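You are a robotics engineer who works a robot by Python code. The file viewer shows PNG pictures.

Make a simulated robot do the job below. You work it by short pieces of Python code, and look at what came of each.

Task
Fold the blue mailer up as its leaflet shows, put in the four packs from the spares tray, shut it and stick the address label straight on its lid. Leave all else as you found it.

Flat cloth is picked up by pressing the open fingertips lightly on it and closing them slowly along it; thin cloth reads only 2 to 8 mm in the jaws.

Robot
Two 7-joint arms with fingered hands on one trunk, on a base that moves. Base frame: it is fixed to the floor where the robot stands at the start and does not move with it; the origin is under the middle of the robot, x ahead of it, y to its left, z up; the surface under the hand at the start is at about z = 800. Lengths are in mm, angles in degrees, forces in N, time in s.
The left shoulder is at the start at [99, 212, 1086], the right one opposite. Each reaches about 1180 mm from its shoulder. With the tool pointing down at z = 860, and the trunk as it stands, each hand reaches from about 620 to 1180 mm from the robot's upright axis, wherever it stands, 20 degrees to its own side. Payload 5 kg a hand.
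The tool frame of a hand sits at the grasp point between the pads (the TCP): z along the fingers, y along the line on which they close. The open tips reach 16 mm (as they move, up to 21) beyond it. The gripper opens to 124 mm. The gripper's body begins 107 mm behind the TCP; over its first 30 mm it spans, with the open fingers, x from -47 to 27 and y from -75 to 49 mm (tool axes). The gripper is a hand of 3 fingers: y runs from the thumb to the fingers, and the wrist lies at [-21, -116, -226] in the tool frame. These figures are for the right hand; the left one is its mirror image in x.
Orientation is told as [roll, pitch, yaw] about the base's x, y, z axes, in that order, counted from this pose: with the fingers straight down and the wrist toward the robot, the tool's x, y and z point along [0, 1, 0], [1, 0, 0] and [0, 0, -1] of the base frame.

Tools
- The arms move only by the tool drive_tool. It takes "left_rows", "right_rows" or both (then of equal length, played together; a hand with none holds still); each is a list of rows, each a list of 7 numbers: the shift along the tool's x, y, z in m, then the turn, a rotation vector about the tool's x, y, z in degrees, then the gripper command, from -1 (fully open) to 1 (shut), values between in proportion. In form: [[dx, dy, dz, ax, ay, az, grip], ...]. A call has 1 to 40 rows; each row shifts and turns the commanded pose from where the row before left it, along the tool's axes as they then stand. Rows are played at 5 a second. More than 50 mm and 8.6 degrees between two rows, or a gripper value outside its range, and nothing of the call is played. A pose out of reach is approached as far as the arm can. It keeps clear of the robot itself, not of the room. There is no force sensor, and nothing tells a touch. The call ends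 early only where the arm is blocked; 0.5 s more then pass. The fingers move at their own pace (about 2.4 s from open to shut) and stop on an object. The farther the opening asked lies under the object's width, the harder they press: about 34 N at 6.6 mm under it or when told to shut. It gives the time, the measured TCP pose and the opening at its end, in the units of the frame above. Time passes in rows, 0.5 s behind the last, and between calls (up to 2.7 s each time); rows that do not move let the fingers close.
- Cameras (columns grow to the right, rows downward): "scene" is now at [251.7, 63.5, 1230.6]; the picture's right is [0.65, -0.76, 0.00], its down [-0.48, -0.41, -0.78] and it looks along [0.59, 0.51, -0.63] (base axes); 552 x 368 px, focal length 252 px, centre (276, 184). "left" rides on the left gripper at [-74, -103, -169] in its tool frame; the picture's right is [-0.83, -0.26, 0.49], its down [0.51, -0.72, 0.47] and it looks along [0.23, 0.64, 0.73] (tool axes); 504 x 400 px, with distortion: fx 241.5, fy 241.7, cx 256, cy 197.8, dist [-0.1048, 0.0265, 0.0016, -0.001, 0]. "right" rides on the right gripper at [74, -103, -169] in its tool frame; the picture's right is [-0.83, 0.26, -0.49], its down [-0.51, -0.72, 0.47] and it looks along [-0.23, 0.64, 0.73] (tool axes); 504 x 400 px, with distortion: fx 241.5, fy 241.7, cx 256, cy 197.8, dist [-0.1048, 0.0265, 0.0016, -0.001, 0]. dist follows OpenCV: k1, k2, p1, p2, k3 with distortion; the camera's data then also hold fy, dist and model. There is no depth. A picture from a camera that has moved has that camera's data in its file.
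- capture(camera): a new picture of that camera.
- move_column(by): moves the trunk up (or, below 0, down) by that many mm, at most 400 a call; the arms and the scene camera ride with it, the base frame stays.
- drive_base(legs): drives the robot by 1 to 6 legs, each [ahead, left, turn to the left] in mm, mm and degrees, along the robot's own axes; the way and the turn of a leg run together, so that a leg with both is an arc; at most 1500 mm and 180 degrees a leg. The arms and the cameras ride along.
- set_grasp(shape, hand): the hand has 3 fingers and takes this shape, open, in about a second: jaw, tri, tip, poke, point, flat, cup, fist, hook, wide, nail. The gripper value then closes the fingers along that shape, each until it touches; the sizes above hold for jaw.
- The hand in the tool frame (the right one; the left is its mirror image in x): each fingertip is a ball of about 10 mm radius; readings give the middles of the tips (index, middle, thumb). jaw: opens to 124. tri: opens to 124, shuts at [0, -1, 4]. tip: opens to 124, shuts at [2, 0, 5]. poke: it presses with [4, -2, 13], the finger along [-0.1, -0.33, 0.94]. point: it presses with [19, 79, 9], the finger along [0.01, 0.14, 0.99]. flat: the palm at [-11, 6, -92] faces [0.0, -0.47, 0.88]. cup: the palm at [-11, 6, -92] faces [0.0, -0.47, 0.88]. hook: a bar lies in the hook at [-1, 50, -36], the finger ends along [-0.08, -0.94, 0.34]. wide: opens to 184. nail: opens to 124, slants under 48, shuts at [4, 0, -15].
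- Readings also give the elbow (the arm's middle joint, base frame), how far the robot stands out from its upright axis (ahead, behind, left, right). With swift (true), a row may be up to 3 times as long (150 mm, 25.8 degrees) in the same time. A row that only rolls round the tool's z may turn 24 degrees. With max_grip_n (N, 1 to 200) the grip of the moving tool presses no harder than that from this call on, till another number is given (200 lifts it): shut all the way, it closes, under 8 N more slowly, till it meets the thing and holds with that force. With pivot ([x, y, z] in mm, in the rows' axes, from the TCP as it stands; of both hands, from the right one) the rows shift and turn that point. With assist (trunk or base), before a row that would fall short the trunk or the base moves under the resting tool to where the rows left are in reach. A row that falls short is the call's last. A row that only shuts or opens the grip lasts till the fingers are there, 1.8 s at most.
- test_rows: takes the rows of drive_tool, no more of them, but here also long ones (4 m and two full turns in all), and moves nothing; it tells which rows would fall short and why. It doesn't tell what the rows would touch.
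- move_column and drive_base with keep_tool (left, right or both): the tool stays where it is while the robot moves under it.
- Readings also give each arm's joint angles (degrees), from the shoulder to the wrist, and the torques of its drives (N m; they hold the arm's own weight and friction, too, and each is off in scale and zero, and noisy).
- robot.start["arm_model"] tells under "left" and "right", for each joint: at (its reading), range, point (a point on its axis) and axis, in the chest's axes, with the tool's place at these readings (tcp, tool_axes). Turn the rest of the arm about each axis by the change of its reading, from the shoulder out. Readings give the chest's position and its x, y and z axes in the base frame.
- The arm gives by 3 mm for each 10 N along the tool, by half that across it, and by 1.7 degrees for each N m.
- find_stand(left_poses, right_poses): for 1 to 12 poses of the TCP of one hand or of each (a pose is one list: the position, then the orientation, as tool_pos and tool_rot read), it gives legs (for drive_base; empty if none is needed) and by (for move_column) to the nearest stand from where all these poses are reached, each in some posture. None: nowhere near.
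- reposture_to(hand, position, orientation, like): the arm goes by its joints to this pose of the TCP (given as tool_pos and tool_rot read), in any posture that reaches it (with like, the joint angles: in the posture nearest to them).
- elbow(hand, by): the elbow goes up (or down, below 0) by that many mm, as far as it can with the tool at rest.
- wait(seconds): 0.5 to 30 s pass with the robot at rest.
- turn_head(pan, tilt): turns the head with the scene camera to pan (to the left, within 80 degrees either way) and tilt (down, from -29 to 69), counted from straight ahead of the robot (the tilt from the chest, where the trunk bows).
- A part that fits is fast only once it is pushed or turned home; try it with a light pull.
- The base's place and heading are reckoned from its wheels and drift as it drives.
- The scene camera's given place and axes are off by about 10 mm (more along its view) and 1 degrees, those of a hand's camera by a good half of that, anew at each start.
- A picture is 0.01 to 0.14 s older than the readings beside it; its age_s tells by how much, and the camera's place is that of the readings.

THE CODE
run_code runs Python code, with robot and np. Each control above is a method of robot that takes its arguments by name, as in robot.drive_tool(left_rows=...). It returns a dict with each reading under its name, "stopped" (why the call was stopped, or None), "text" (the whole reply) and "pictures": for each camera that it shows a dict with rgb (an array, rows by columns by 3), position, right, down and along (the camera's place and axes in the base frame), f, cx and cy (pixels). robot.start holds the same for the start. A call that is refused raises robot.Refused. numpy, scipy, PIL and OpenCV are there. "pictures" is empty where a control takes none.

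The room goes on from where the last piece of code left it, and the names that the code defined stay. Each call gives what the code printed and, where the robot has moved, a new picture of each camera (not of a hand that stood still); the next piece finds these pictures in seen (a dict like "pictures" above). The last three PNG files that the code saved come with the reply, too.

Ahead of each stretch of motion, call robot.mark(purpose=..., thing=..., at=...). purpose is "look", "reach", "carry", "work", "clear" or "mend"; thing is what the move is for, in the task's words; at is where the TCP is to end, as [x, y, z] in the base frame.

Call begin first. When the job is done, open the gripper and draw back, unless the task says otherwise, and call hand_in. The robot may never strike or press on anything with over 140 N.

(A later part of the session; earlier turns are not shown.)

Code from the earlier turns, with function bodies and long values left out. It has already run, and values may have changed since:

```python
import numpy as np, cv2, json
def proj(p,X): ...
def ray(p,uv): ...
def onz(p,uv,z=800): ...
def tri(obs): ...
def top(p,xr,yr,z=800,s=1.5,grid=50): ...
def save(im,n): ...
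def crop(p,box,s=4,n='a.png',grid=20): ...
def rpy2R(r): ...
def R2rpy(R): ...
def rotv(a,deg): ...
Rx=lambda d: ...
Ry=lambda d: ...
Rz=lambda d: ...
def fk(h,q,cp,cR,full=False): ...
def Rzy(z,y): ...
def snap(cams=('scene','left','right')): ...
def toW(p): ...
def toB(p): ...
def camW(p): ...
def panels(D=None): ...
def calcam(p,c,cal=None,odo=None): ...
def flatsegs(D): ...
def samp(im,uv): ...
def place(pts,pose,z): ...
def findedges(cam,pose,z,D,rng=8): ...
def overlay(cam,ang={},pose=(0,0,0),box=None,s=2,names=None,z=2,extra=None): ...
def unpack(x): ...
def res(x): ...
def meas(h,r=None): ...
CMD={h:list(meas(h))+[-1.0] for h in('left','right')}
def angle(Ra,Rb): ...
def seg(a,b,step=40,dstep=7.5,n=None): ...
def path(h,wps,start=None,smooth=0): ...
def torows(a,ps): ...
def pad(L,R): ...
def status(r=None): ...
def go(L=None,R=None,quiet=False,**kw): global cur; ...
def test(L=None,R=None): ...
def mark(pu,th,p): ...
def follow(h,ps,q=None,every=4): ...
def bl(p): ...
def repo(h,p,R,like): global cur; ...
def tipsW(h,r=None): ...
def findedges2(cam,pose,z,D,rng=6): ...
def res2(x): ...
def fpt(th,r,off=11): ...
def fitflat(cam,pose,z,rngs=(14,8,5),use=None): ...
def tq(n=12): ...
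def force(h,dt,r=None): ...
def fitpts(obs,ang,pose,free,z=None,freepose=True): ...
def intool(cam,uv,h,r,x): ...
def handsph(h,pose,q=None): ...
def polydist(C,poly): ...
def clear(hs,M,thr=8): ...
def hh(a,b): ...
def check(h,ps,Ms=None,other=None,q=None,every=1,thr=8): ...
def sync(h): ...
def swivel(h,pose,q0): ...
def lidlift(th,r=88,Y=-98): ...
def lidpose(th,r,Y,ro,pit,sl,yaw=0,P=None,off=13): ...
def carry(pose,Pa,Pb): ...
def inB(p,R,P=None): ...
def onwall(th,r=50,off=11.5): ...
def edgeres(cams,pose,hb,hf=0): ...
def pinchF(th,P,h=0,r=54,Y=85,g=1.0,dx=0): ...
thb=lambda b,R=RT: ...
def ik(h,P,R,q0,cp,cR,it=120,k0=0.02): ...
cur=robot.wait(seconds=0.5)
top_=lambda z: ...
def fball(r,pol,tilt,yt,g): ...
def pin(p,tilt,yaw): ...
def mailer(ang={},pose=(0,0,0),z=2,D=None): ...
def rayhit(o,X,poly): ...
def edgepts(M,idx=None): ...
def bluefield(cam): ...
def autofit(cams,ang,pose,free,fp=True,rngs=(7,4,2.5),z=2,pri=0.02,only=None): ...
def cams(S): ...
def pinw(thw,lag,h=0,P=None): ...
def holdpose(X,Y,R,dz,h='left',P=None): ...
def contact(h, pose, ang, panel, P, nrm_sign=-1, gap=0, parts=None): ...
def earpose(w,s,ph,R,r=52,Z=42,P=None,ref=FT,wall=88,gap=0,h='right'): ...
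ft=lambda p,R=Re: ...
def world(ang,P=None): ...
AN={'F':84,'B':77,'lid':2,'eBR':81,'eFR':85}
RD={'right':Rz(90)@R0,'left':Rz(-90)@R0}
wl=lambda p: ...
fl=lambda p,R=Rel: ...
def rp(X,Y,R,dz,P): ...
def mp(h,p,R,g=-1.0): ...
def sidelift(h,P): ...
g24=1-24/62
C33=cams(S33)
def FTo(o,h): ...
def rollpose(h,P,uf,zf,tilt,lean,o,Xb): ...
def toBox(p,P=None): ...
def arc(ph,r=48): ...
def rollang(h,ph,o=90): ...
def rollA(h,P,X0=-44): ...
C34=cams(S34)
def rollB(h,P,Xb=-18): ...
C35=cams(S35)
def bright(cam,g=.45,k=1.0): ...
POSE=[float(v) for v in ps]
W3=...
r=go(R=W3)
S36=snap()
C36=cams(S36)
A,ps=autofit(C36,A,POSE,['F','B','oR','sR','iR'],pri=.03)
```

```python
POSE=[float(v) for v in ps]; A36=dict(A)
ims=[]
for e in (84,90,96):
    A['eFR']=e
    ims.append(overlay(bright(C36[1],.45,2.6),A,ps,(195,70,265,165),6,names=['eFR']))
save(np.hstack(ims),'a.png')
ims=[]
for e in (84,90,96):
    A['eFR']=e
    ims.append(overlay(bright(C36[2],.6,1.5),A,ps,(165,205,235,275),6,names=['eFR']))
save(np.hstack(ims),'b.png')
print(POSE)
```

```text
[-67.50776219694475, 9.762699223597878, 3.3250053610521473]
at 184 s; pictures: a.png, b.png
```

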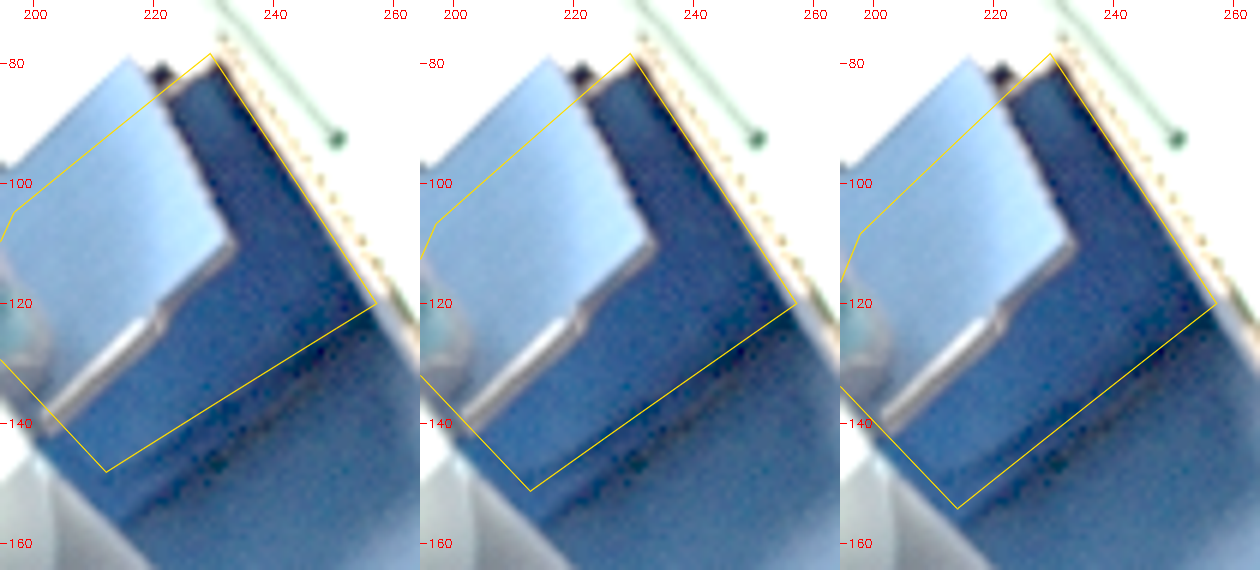

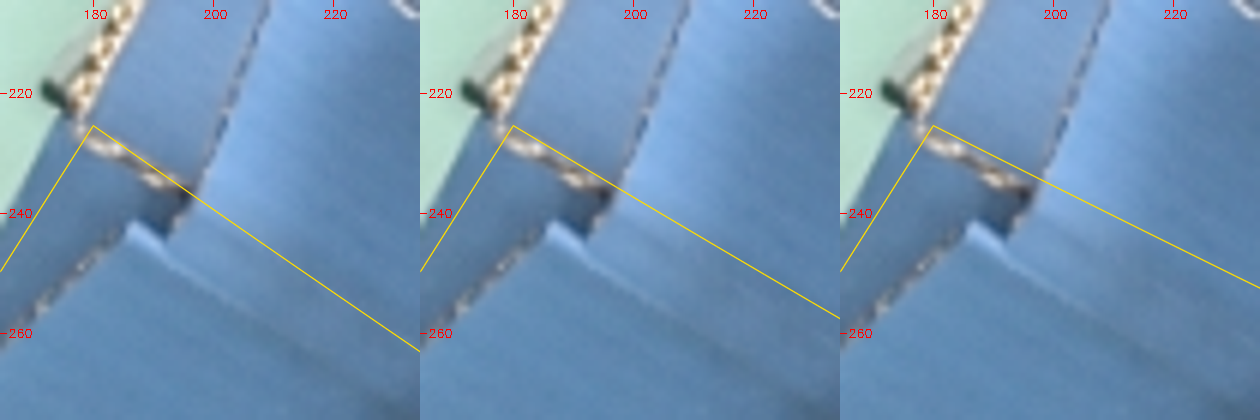

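```python
AN.update(F=83,B=79.9,oR=83,sR=36,iR=69,eFR=88,eBR=88,eFL=91,eBL=81,oL=56,iL=8)
def bp(p,R,g,P=None): return inB(p,R,P or POSE)+[g]
Rl=lambda ln,tl=0,h='left': Rx(-(1 if h=='left' else -1)*tl)@Ry(-ln)@RD[h]
p0=toBox(meas('left')[0]); print(p0)
W4=path('left',[(*bp(p0+[0,0,6],Rl(7),g24),30),(*bp([20,56,44],Rl(14),1-34/62),18)])
oth=handsph('right',CMD['right'],cur['right_joint angles'])
check('left',W4,world(AN),oth)
mark('mend','blue mailer back wall',inB([38,127,55],np.eye(3),POSE)[0])
r=go(L=W4)
S37=snap(); C37=cams(S37)
A,ps=autofit(C37,AN,POSE,['F','B','oR','sR','iR'],pri=.03)
crop(bright(C37[1],.45,2.2),(120,70,320,240),6,'a.png')
save(overlay(bright(C37[1],.45,2.2),A,ps,(120,70,320,240),6,names=['eFR','eBR','base']),'b.png')
```

```text
[-12.9   50.86  19.  ]
0 [ 83.  42. -61. 105.  81. -64. -37.]  39 base/idx:6 base/thb:7 eFL/thb:4 table/idx:9 | hands mid/mid:47
1 [ 83.  42. -60. 105.  79. -64. -38.]  39 eFL/thb:6 | hands mid/mid:48
2 [ 83.  42. -60. 105.  78. -63. -39.]  39  | hands mid/mid:50
3 [ 83.  42. -59. 105.  76. -63. -39.]  39  | hands idx/mid:52
t 186.2 stopped None
left W [-52.9  68.4  43.5] err [-2.1  1.6 -0.5] rot err [ 0.4 -0.3 -0. ] open 31.8 q [ 72.  35. -42. 106.  69. -75. -43.] elb [-398.  470.  124.]
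right W [-82.6 -95.4  74.4] err [ 2.2  3.2 -2.1] rot err [-0.1  0.1 -0.1] open 57.9 q [ 99.  55. -82. 103. 123. -45. -69.] elb [-403. -583.  303.]
n [222, 168, 120] med 0.49 [-67.66  10.51   3.09] {'F': 83.2, 'B': 79.6, 'oR': 83.6, 'sR': 19.2, 'iR': 85.7}
at 186 s; pictures: scene, left, a.png, b.png
```

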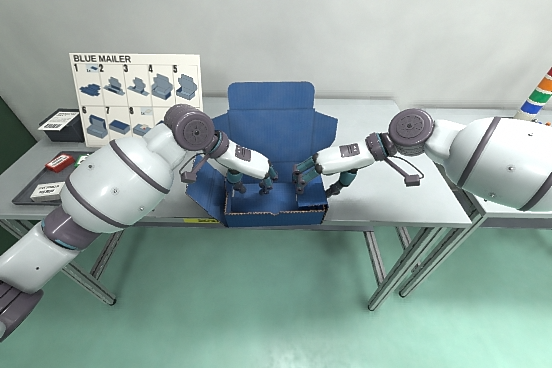

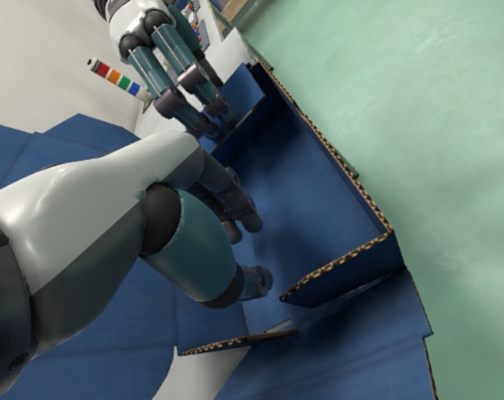

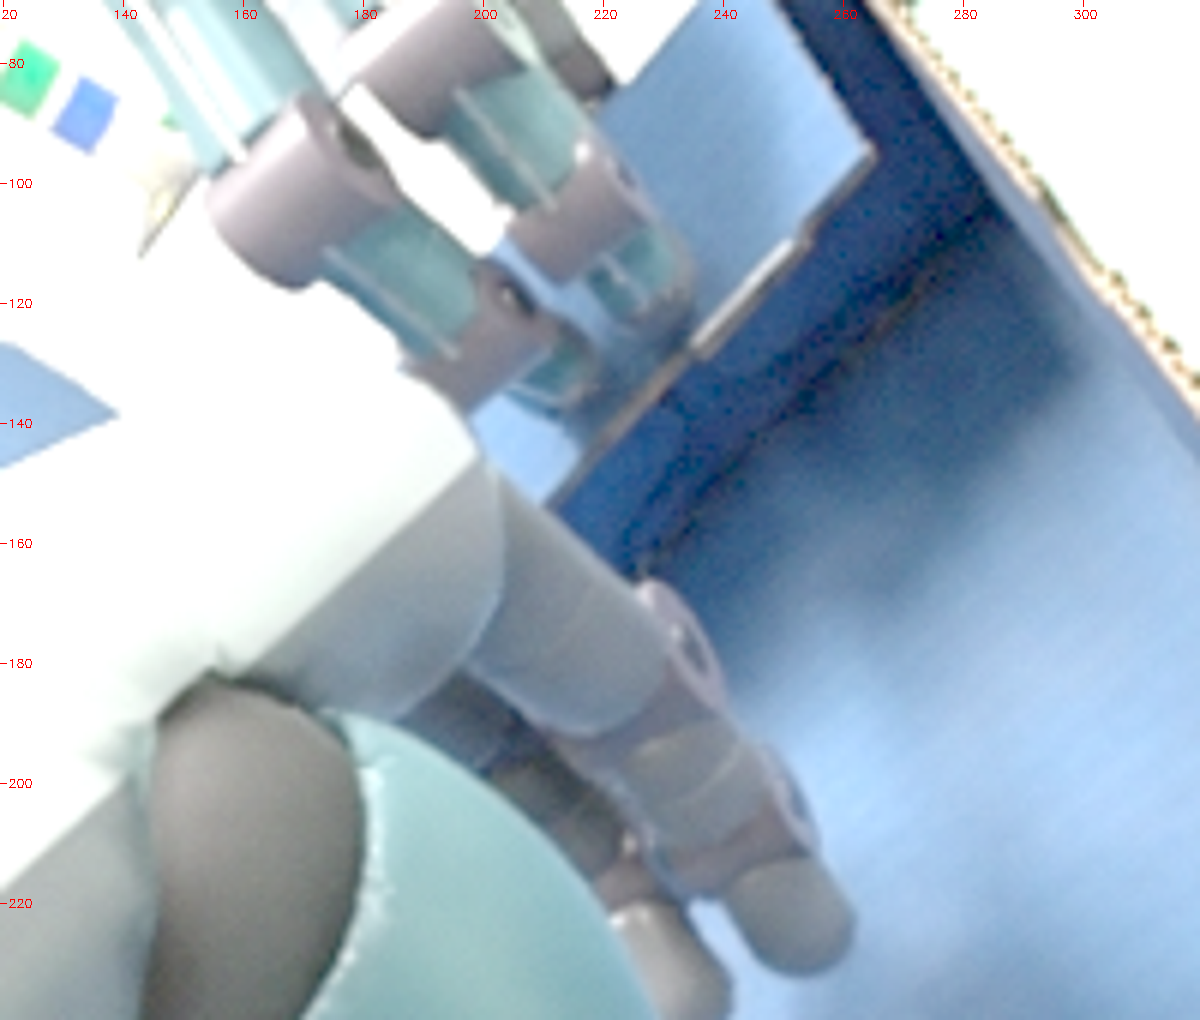

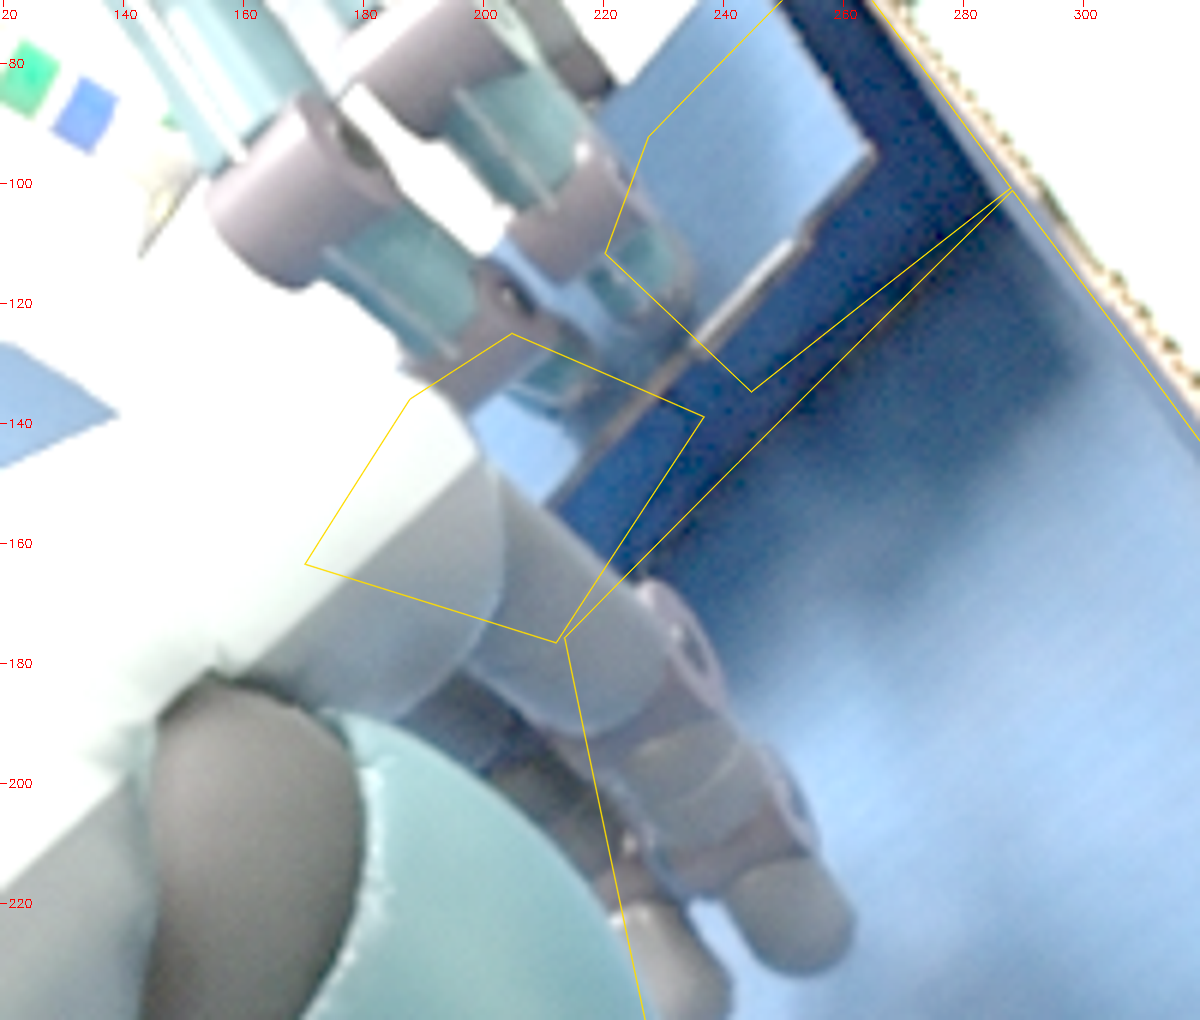

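```python
POSE=[float(v) for v in ps]
A,ps=autofit(C37,AN,POSE,['F','B','eBL','eFL','oL','iL'],pri=.03)
save(overlay(bright(C37[1],.6,1.5),A,ps,(120,190,450,400),4,names=['eFL','eBL','base','oL']),'a.png')
def attach(pose,panel,A0,A1,P0,P1=None):
    R0_,t0=mailer(A0,P0)[1][panel]; R1,t1=mailer(A1,P1 or P0)[1][panel]
    return [R1@R0_.T@(pose[0]-t0)+t1,R1@R0_.T@pose[1],pose[2]]
AN.update({k:A[k] for k in('F','B','eBL','oL','iL')})
Af=dict(AN); Af.update(B=90,eBL=89)
for ln,tl in [(25,-10),(20,-15),(28,-5)]:
    pf=bp([33,120.5,50],Rl(ln,tl),1.0); pi_=attach(pf,'eBL',Af,AN,POSE)
    print(ln,tl,toBox(pi_[0]).round(0))
    check('left',[[pi_[0],pi_[1],1-26/62],pi_],world(AN),oth); check('left',[pf],world(Af),oth)
```

```text
n [232, 181, 121] med 0.49 [-67.94   9.44   3.22] {'F': 83.5, 'B': 79.4, 'eBL': 79.3, 'eFL': 89.5, 'oL': 58.3, 'iL': 4.8}
25 -10 [ 43. 128.  58.]
0 [ 82.  42. -52. 101.  81. -77. -58.]  38 oL/thb:-8 sL/thb:-7 iL/thb:-7 | hands mid/mid:119
1 [ 82.  42. -52. 101.  81. -77. -58.]  38 eBL/idx:-3 eBL/mid:-1 eBL/thb:-1 oL/thb:2 sL/thb:1 iL/thb:1 | hands mid/mid:125
0 [ 80.  46. -55. 111.  65. -67. -43.]  33 eBL/idx:-3 eBL/mid:-1 eBL/thb:-1 oL/thb:4 sL/thb:5 iL/thb:6 | hands mid/mid:109
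20 -15 [ 43. 128.  58.]
0 [ 84.  39. -52.  98.  79. -85. -56.]  30 oL/thb:-7 sL/thb:-4 iL/thb:-4 | hands mid/mid:116
1 [ 84.  39. -52.  98.  79. -85. -56.]  30 eBL/idx:-4 eBL/mid:-2 eBL/thb:-1 oL/thb:2 sL/thb:4 iL/thb:4 | hands mid/mid:118
0 [ 83.  43. -56. 108.  65. -76. -41.]  36 eBL/idx:-4 eBL/mid:-2 eBL/thb:-1 oL/thb:5 | hands idx/mid:102
28 -5 [ 43. 128.  58.]
0 [ 81.  45. -51. 102.  84. -70. -60.]  42 oL/thb:-9 sL/thb:-9 iL/thb:-10 | hands mid/mid:122
1 [ 81.  45. -51. 102.  84. -70. -60.]  42 eBL/idx:-2 eBL/mid:-1 eBL/thb:-1 oL/thb:0 sL/thb:-1 iL/thb:-5 | hands mid/mid:129
0 [ 78.  49. -55. 112.  65. -60. -44.]  32 eBL/idx:-2 eBL/mid:-1 eBL/thb:-1 oL/thb:2 sL/thb:2 iL/thb:1 | hands mid/mid:116
at 186 s; pictures: a.png
```

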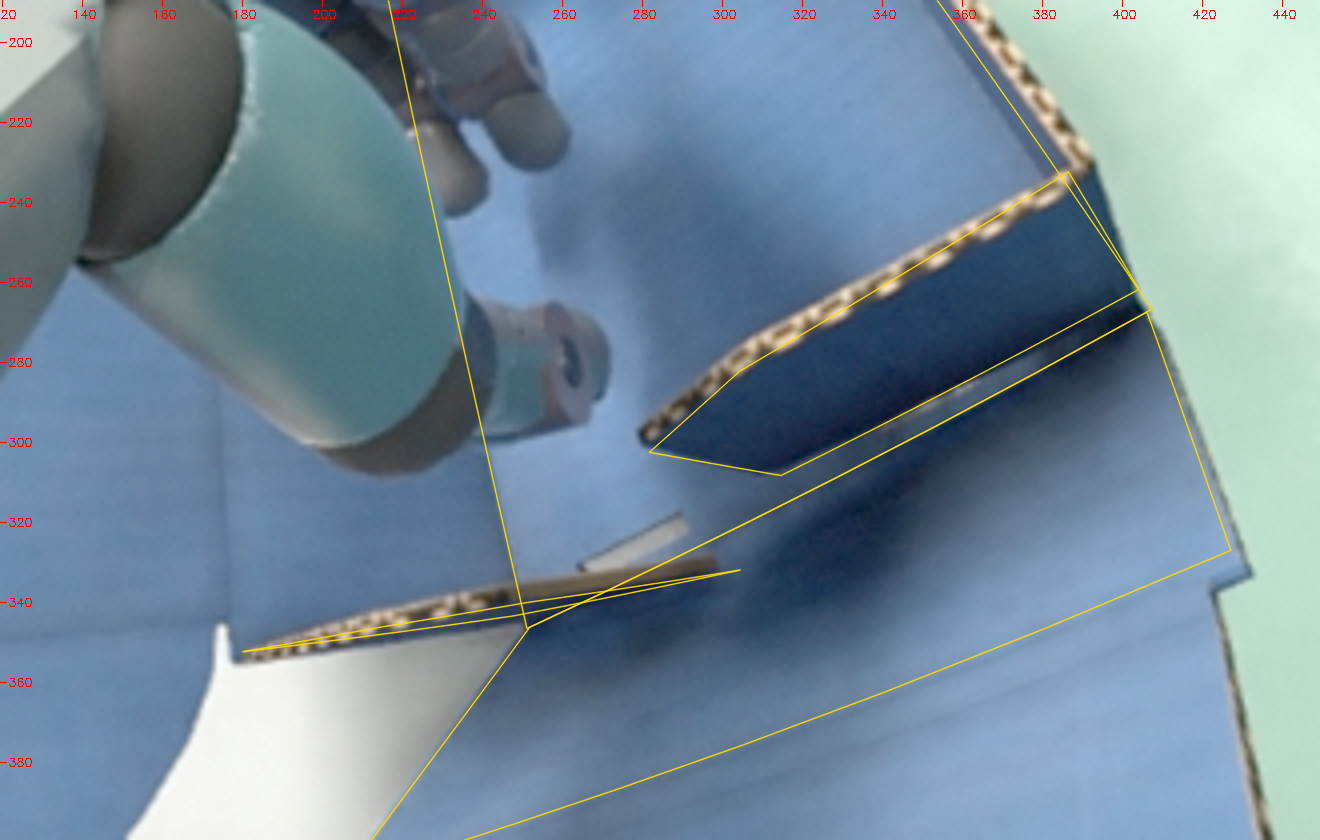

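```python
POSE=[-67.8,10,3.15]
pf=bp([33,120.5,50],Rl(25,-10),1.0); A1=dict(AN); A1['eBL']=87; pi_=attach(pf,'eBL',Af,A1,POSE); print(toBox(pi_[0]))
g28=1-28/62
W5=path('left',[(*bp([26,72,80],Rl(14,-4),g28),30),(*bp([36,102,100],Rl(14,-8),g28),30),(pi_[0]+[-4,1,32],pi_[1],g28,25),(pi_[0],pi_[1],g28,16)])
check('left',W5,world(AN),oth)
W5+=[[pi_[0],pi_[1],1.0]]
mark('mend','blue mailer back wall',pi_[0])
r=go(L=W5)
print(toBox(tipsW('left')),r['left_fingertips'])
```

```text
[ 42.67 122.12  57.69]
0 [ 83.  42. -56. 106.  76. -68. -39.]  38  | hands idx/mid:57
1 [ 84.  41. -54. 106.  75. -72. -39.]  38  | hands idx/mid:65
2 [ 84.  41. -52. 106.  75. -76. -40.]  38  | hands idx/mid:80
3 [ 83.  40. -50. 105.  74. -79. -41.]  36  | hands idx/mid:95
4 [ 83.  41. -49. 104.  76. -80. -47.]  35  | hands mid/mid:114
5 [ 83.  42. -50. 104.  76. -79. -47.]  36 eBL/thb:6 sL/thb:7 iL/thb:7 | hands mid/mid:114
6 [ 83.  42. -52. 103.  76. -77. -48.]  38 eBL/thb:6 oL/thb:2 sL/thb:2 iL/thb:3 | hands mid/mid:114
7 [ 83.  42. -53. 103.  76. -76. -48.]  39 eBL/thb:6 oL/thb:-3 sL/thb:-2 iL/thb:-1 | hands idx/mid:114
t 190.4 stopped None
left W [-34.9 135.7  58.2] err [-3.   1.5  0.5] rot err [ 0.1 -0.5  0.1] open 0.2 q [ 77.  38. -43. 104.  71. -82. -49.] elb [-383.  491.  154.]
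right W [-82.7 -95.4  74. ] err [ 2.1  3.2 -2.5] rot err [-0.1  0.1 -0.1] open 57.9 q [ 99.  55. -81. 103. 123. -45. -68.] elb [-403. -583.  300.]
[[ 31.76 118.22  50.09]
 [ 55.88 115.62  56.93]
 [ 40.64 134.21  57.3 ]] [[-9.2, 7.3, 4.8], [16.0, 7.2, 4.3], [-0.5, -10.2, 2.6]]
at 190 s; pictures: scene, left
```

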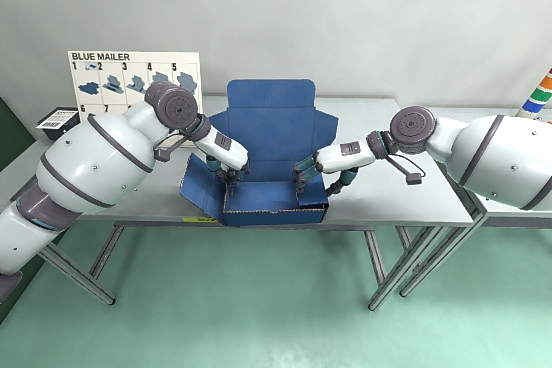

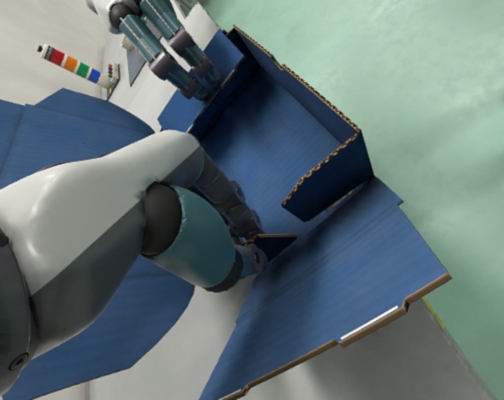

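```python
print(sync('left'),sync('right')); status()
S38=snap(); C38=cams(S38)
A1=dict(AN); A1['eBL']=85
A,ps=autofit(C38,A1,POSE,['F','B','eBL','eFL','oL','iL','oR','iR'],pri=.03)
save(overlay(C38[0],A,ps,(170,70,390,240),5),'a.png')
save(overlay(bright(C38[1],.6,1.5),A,ps,(120,0,470,400),3),'b.png')
```

```text
[-0.04  0.28  0.43] [-0.5   0.71  0.35]
t 190.4 stopped None
left W [-34.9 135.7  58.2] err [-2.9  1.2  0.1] rot err [ 0.1 -0.5  0.1] open 0.2 q [ 77.  38. -43. 104.  71. -82. -49.] elb [-383.  491.  154.]
right W [-82.7 -95.4  74. ] err [ 2.6  2.5 -2.8] rot err [-0.1  0.1 -0.1] open 57.9 q [ 99.  55. -81. 103. 123. -45. -68.] elb [-403. -583.  300.]
n [252, 188, 131] med 0.5 [-66.47  10.45   3.28] {'F': 82.2, 'B': 79.8, 'eBL': 82.7, 'eFL': 87.6, 'oL': 56.4, 'iL': -6.2, 'oR': 82.5, 'iR': 71.0}
at 190 s; pictures: scene, a.png, b.png
```

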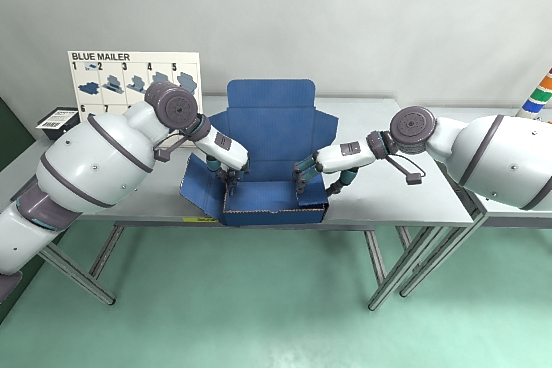

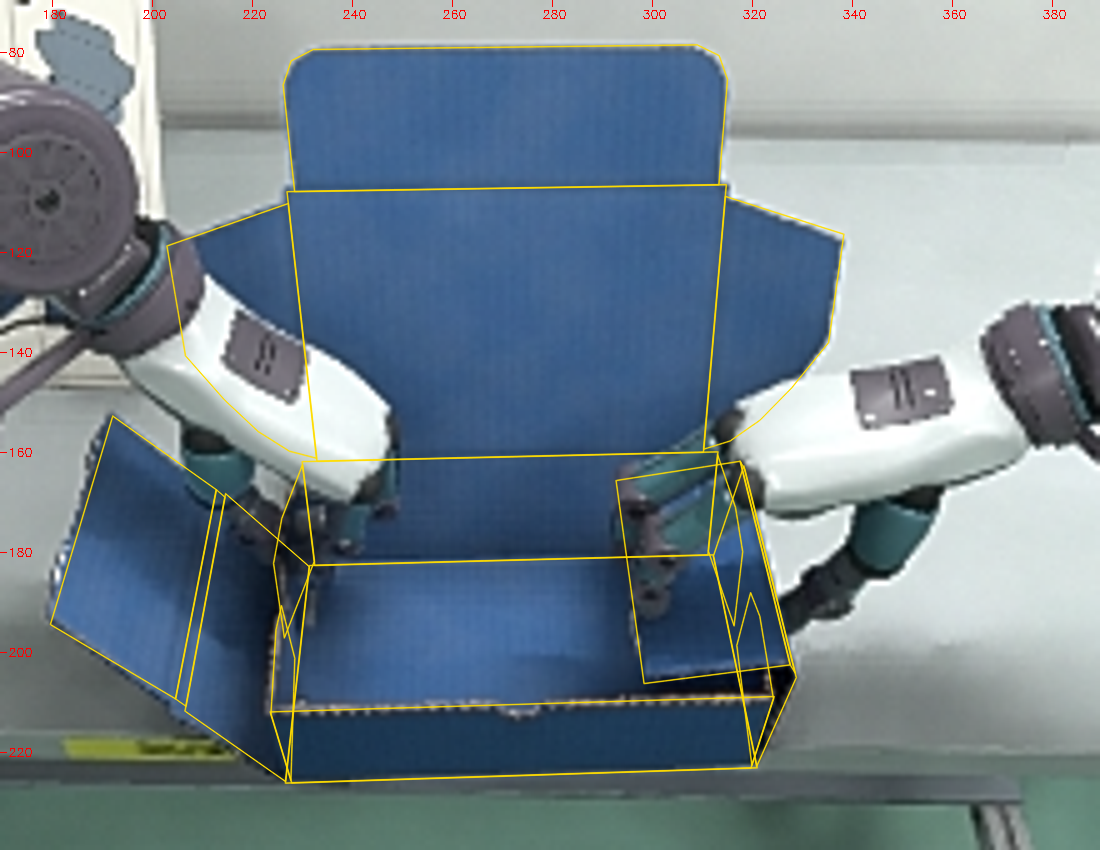

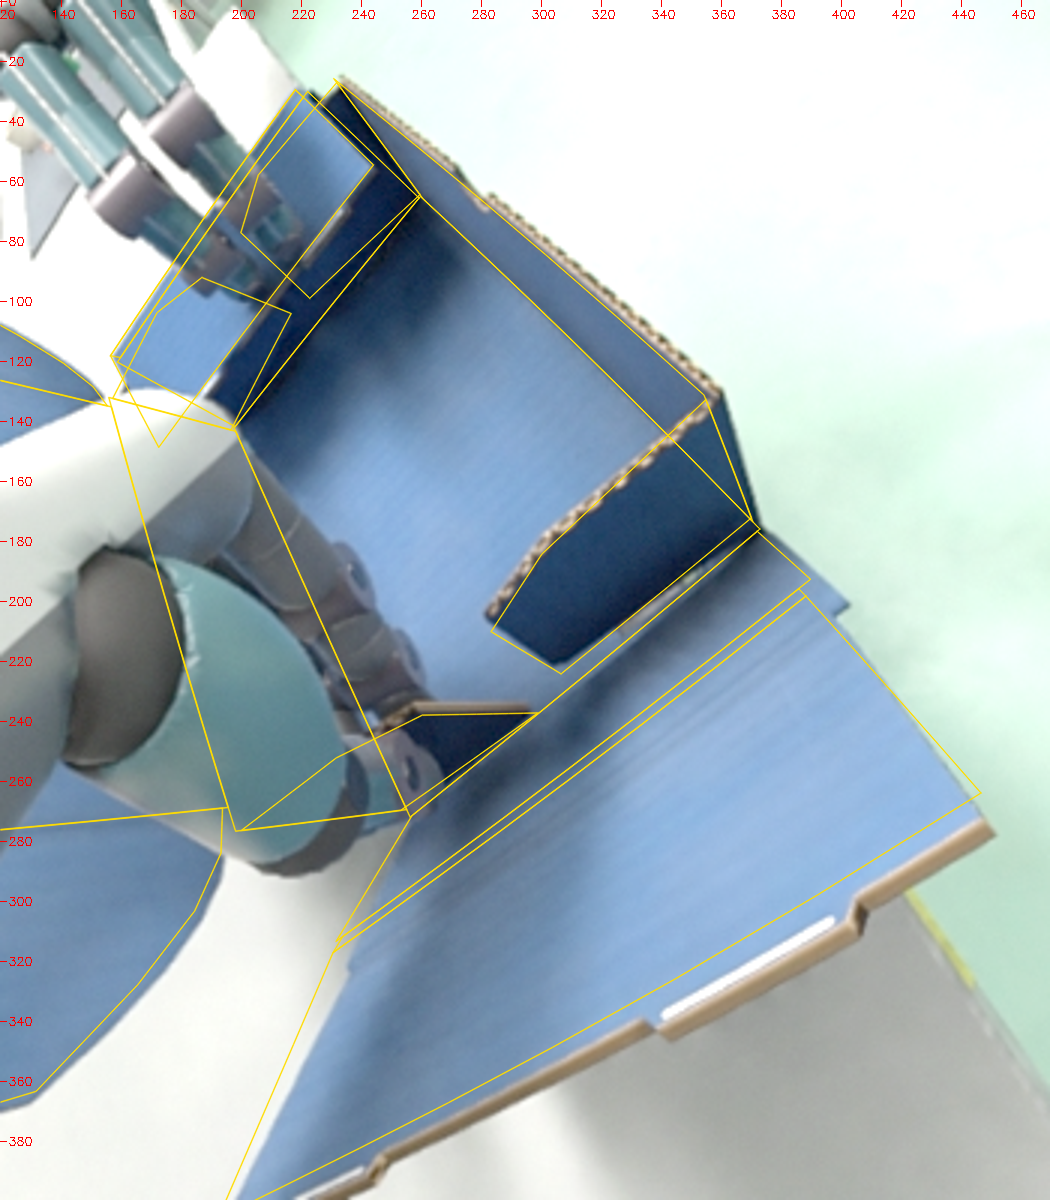

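```python
POSE=[-66.8,10.4,3.25]
A1=dict(AN); A1.update(B=79.8,eBL=83); a=list(CMD['left']); W6=[]
for u in (.25,.5,.75,1):
    A2=dict(A1); A2.update(B=79.8+u*10.7,eBL=83+6*min(1,u*1.4)); b=attach(a,'eBL',A1,A2,POSE); b[0]=b[0]+[0,0,-3*u]; W6.append(b)
W6.append([b[0]+[0,0,-4],b[1],1.0])
print([toBox(b[0]).round(1) for b in W6])
mark('mend','blue mailer back wall',W6[-1][0])
r=go(L=W6)
S39=snap(); C39=cams(S39)
A2.update(oL=52,iL=5)
A,ps=autofit(C39,A2,POSE,['F','B','lid','oL','oR','iR'],pri=.03)
save(overlay(C39[0],A,ps,(170,70,390,240),5),'a.png')
save(overlay(bright(C39[1],.6,1.5),A,ps,(100,0,450,330),3),'b.png')
save(overlay(bright(C39[2],.6,1.5),A,ps,(120,120,470,400),3),'c.png')
```

```text
[array([ 39.2, 120.3,  55.6]), array([ 36.7, 118.5,  52.9]), array([ 34.4, 117.1,  50.1]), array([ 32.1, 117.1,  47.2]), array([ 32.1, 117.1,  43.2])]
t 191.7 stopped None
left W [-41.2 128.   46.6] err [ 0.2 -1.1  3.4] rot err [ 0.1 -0.8  0.1] open 0.2 q [ 72.  41. -44. 112.  57. -75. -42.] elb [-413.  509.  139.]
right W [-83.1 -95.5  74.2] err [ 2.2  2.3 -2.6] rot err [-0.1  0.1 -0.1] open 57.3 q [ 99.  55. -81. 103. 123. -45. -68.] elb [-403. -583.  300.]
n [229, 188, 148] med 0.45 [-64.42  12.96   2.99] {'F': 80.7, 'B': 87.2, 'lid': 6.1, 'oL': 52.1, 'oR': 80.4, 'iR': 73.1}
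at 192 s; pictures: scene, left, a.png, b.png, c.png
```

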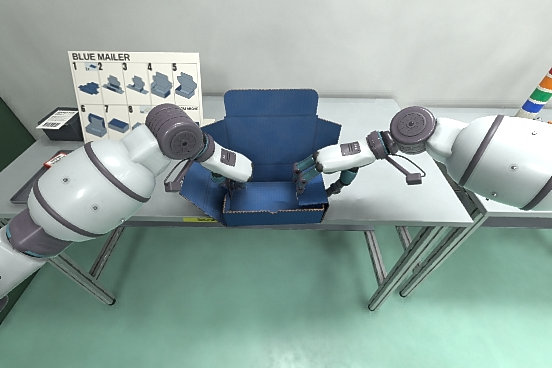

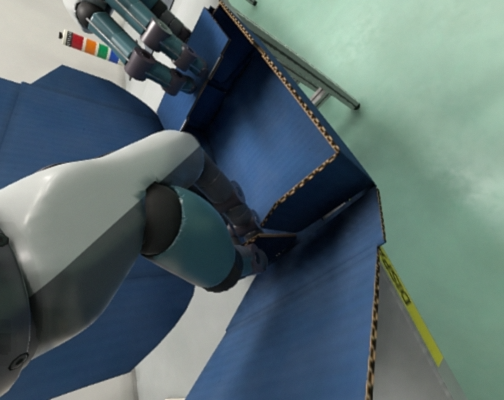

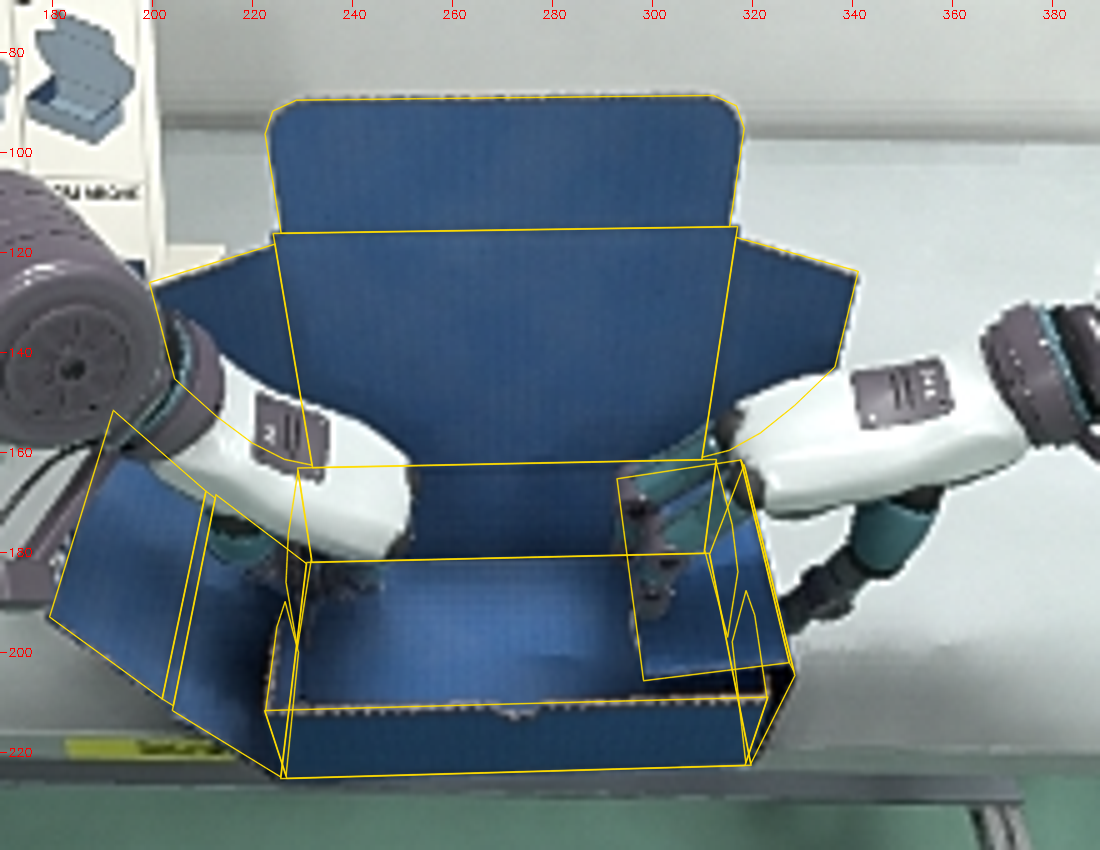

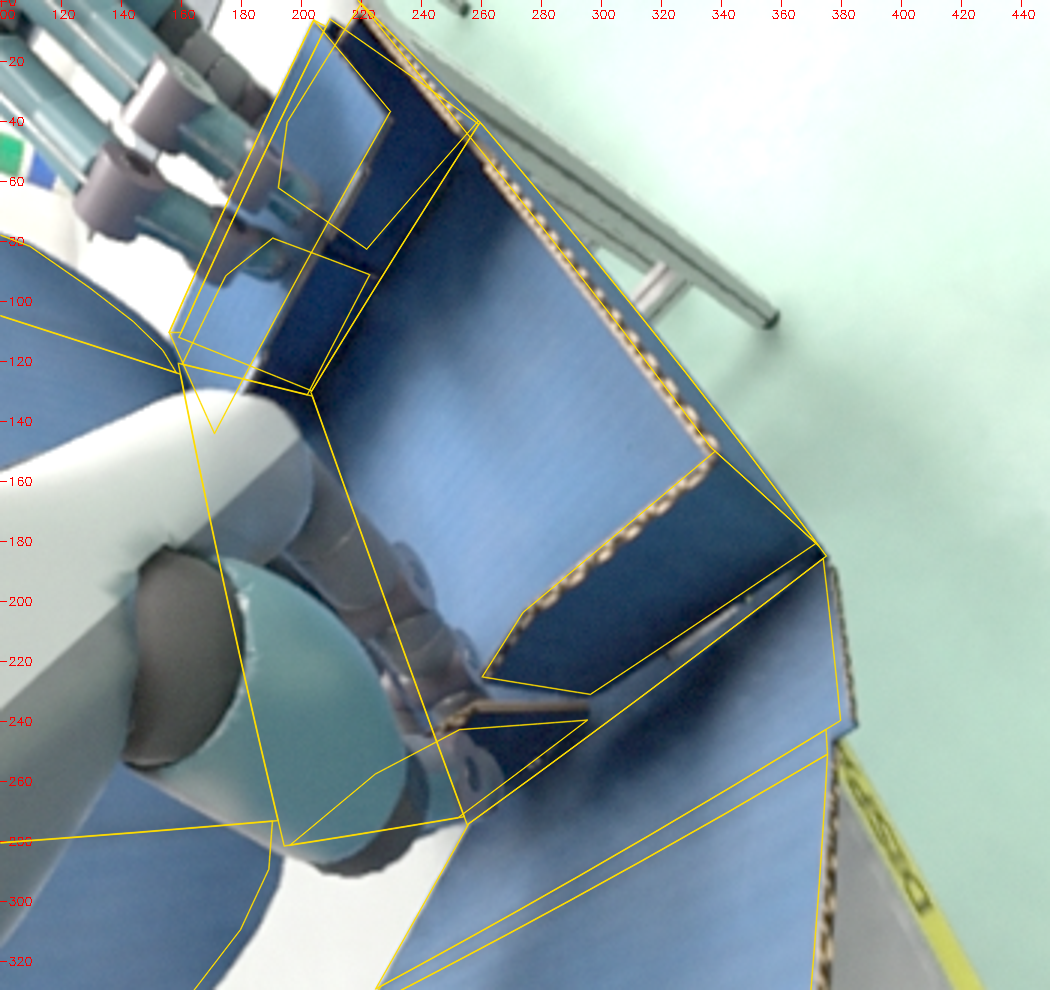

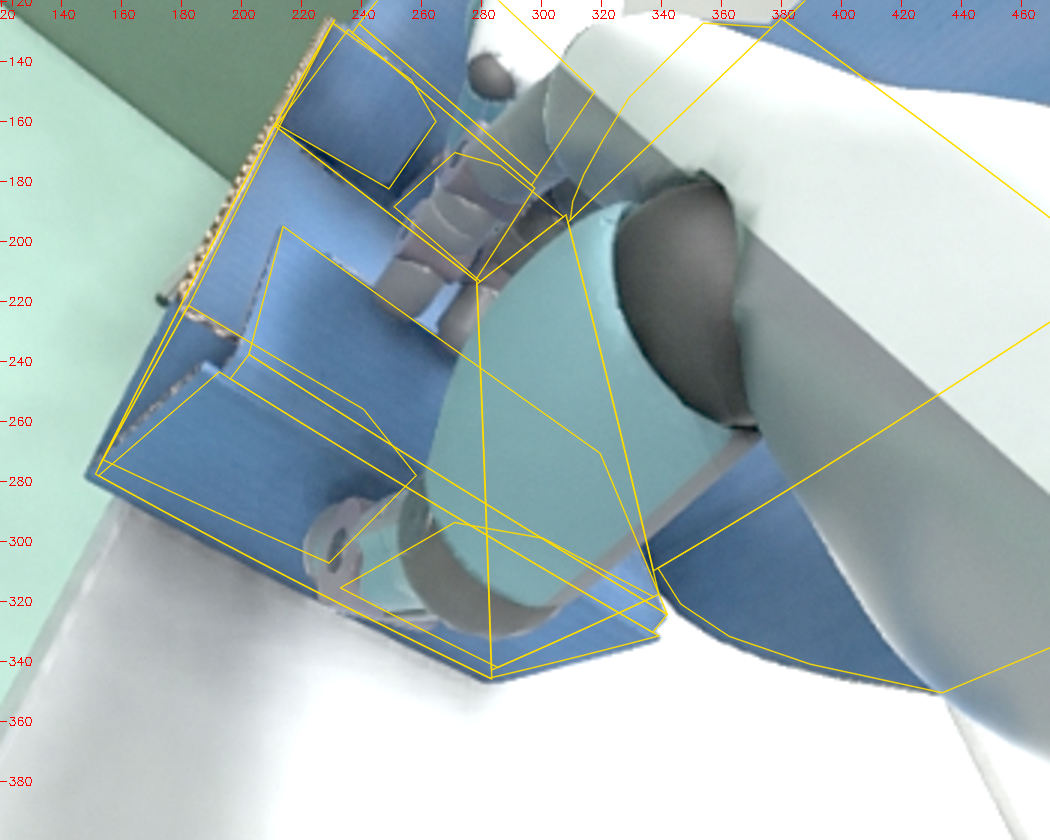

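```python
A2=dict(A); A2.update(B=91,lid=0)
A,ps=autofit(C39,A2,ps,['F','B','oL','oR','iR'],pri=.03)
POSE=[float(v) for v in ps]; AN.update({k:A[k] for k in('F','B','lid','oL','iL','eBL')})
print(toBox(tipsW('right')))
W7=[rollpose('right',POSE,u,z,tl,ln,o,-20) for u,z,tl,ln,o in [(56,83,19,8,56),(59,80,18,8,56),(58,71,15,8,53),(55.5,60,12,7,49),(51,49,9,6,44)]]
for b in W7:
    C,r_,N=handsph('right',b); print('thumb',toBox(C[N=='thb'][0]).round(1),'idx',toBox(C[N=='idx'][0]).round(0))
mark('work','blue mailer right inner wall',W7[-1][0])
r=go(R=W7)
S40=snap(); C40=cams(S40)
print(toBox(tipsW('right')),r['right_fingertips'],r['right_joint torques'])
A=rollang('right',134,90); A.update(sR=50,iR=84)
A,ps=autofit(C40,A,POSE,['F','B','oR','sR','iR'],pri=.03)
save(overlay(bright(C40[0],.6,1.5),A,ps,(270,140,350,235),9,extra=tipsW('right'),names=['F','B','oR','sR','iR']),'a.png')
crop(bright(C40[1],.45,2.2),(140,0,300,150),6,'b.png')
crop(bright(C40[2],.6,1.5),(130,150,380,350),4,'c.png')
```

```text
n [227, 206, 133] med 0.52 [-64.26  13.48   3.13] {'F': 80.4, 'B': 91.7, 'oL': 52.3, 'oR': 79.9, 'iR': 73.7}
[[ -32.17  -69.71   81.05]
 [  -8.44  -70.14   83.95]
 [ -24.11 -144.17   57.15]]
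thumb [ -23.7 -139.9   59.2] idx [-32. -67.  81.]
thumb [ -23.7 -137.3   57.5] idx [-32. -64.  78.]
thumb [ -23.7 -136.5   53.1] idx [-32. -65.  69.]
thumb [ -23.7 -135.9   46.7] idx [-32. -68.  58.]
thumb [ -23.6 -136.1   40. ] idx [-32. -72.  48.]
t 193.2 stopped None
left W [-41.2 129.8  46.7] err [0.2 0.7 3.5] rot err [ 0.3 -0.8  0.1] open 0.2 q [ 72.  41. -44. 112.  57. -75. -42.] elb [-413.  509.  139.]
right W [-81.  -89.7  55.3] err [1.5 2.  6.9] rot err [ 0.4 -0.1 -0. ] open 36.3 q [105.  51. -87. 103. 113. -48. -58.] elb [-372. -562.  319.]
[[ -30.68  -77.5    54.7 ]
 [  -6.08  -76.9    57.16]
 [ -23.2  -125.77   49.97]] [[8.8, 24.2, 3.7], [-15.9, 25.2, 4.0], [1.0, -24.2, 1.3]] [26.2, 4.34, 9.52, 2.19, -0.99, -0.35, -0.02]
n [210, 139, 145] med 0.62 [-66.99  18.22   2.96] {'F': 81.0, 'B': 91.2, 'oR': 91.3, 'sR': 55.1, 'iR': 81.5}
at 193 s; pictures: scene, right, a.png, b.png, c.png
```

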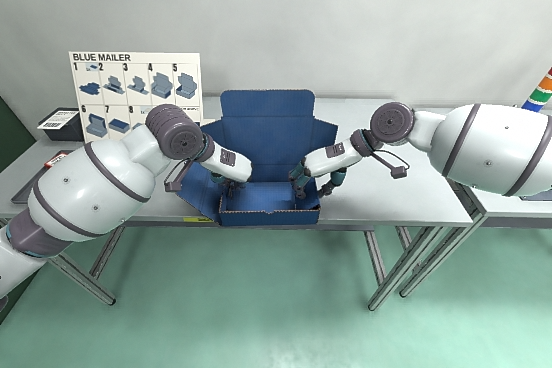

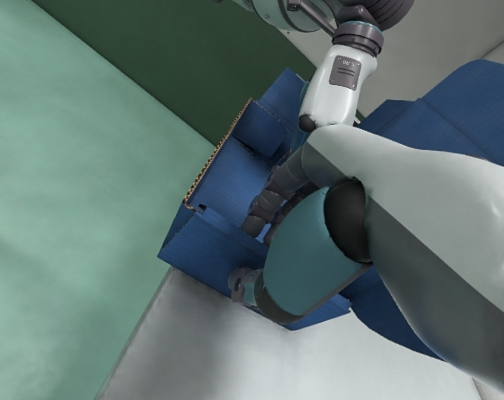

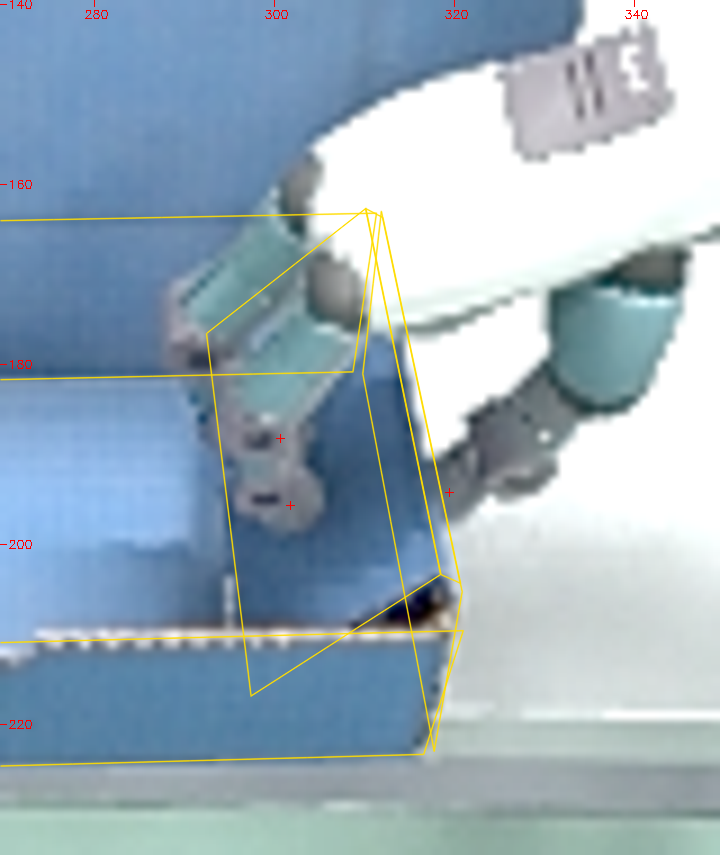

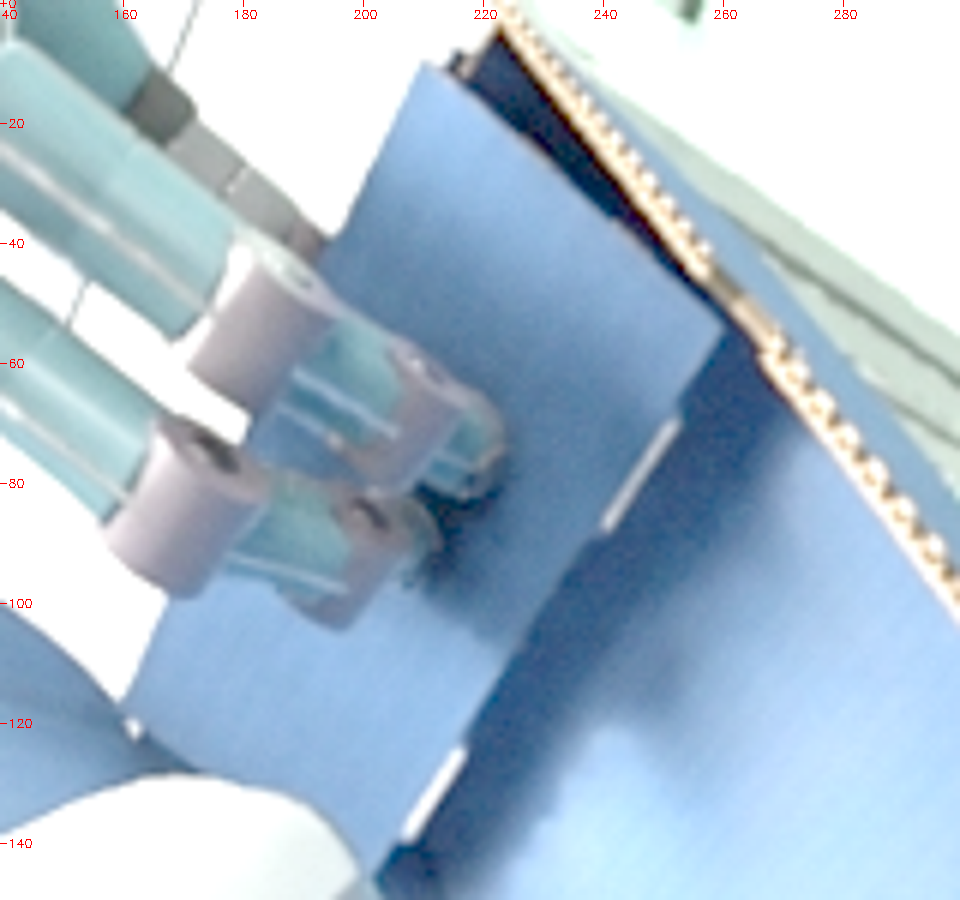

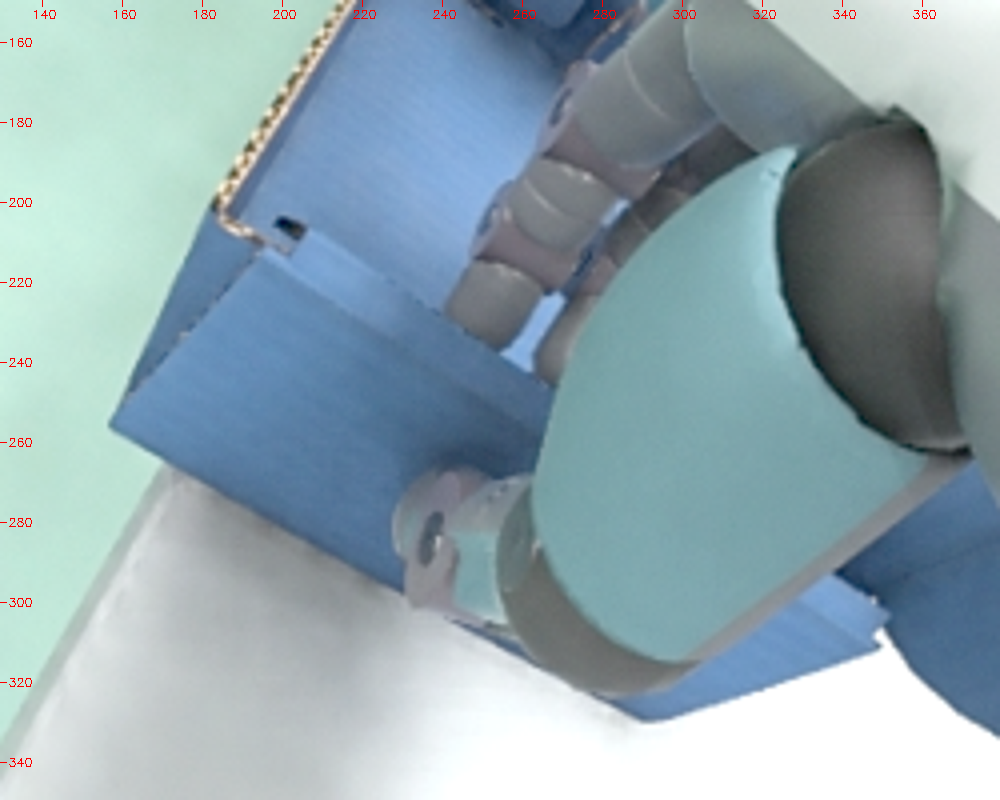

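```python
POSE=[-66.5,17.5,3.0]
W8=[rollpose('right',POSE,u,z,tl,ln,o,-20) for u,z,tl,ln,o in [(39,42,4,5,29),(32,36,1,5,22),(25,31,-2,5,15),(19,28,-4,5,9)]]
W8.append([W8[-1][0],W8[-1][1],1.0])
mark('work','blue mailer right inner wall',W8[-1][0])
r=go(R=W8)
S41=snap(); C41=cams(S41)
print(toBox(tipsW('right')),r['right_fingertips'],r['right_joint torques'])
A=rollang('right',170,90); A.update(sR=75,iR=95)
A,ps=autofit(C41,A,POSE,['F','B','oR','sR','iR'],pri=.03)
save(overlay(bright(C41[0],.6,1.5),A,ps,(270,140,350,235),9,extra=tipsW('right'),names=['F','B','oR','sR','iR']),'a.png')
crop(bright(C41[1],.45,2.2),(140,0,300,150),6,'b.png')
crop(bright(C41[2],.6,1.5),(130,130,380,350),4,'c.png')
```

```text
t 194.5 stopped None
left W [-43.7 127.7  46.3] err [-2.3 -1.4  3.1] rot err [ 0.3 -1.  -0.2] open 0.2 q [ 72.  41. -44. 113.  57. -75. -42.] elb [-414.  507.  136.]
right W [-82.9 -95.5  42.2] err [1.3 6.2 8.7] rot err [ 1.5 -0.5 -0.2] open 42.3 q [111.  48. -94. 104. 102. -52. -47.] elb [-348. -540.  345.]
[[ -29.36  -81.91   36.36]
 [  -5.75  -79.7    38.47]
 [ -21.43 -140.89   41.04]] [[7.6, 30.3, 3.8], [-16.1, 32.5, 3.9], [-0.7, -28.8, 2.5]] [25.74, 8.02, 7.18, -0.72, -2.36, -3.3, 0.1]
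n [205, 168, 133] med 0.48 [-66.17  13.08   2.73] {'F': 80.7, 'B': 91.6, 'oR': 93.5, 'sR': 18.3, 'iR': 135.1}
at 194 s; pictures: scene, right, a.png, b.png, c.png
```

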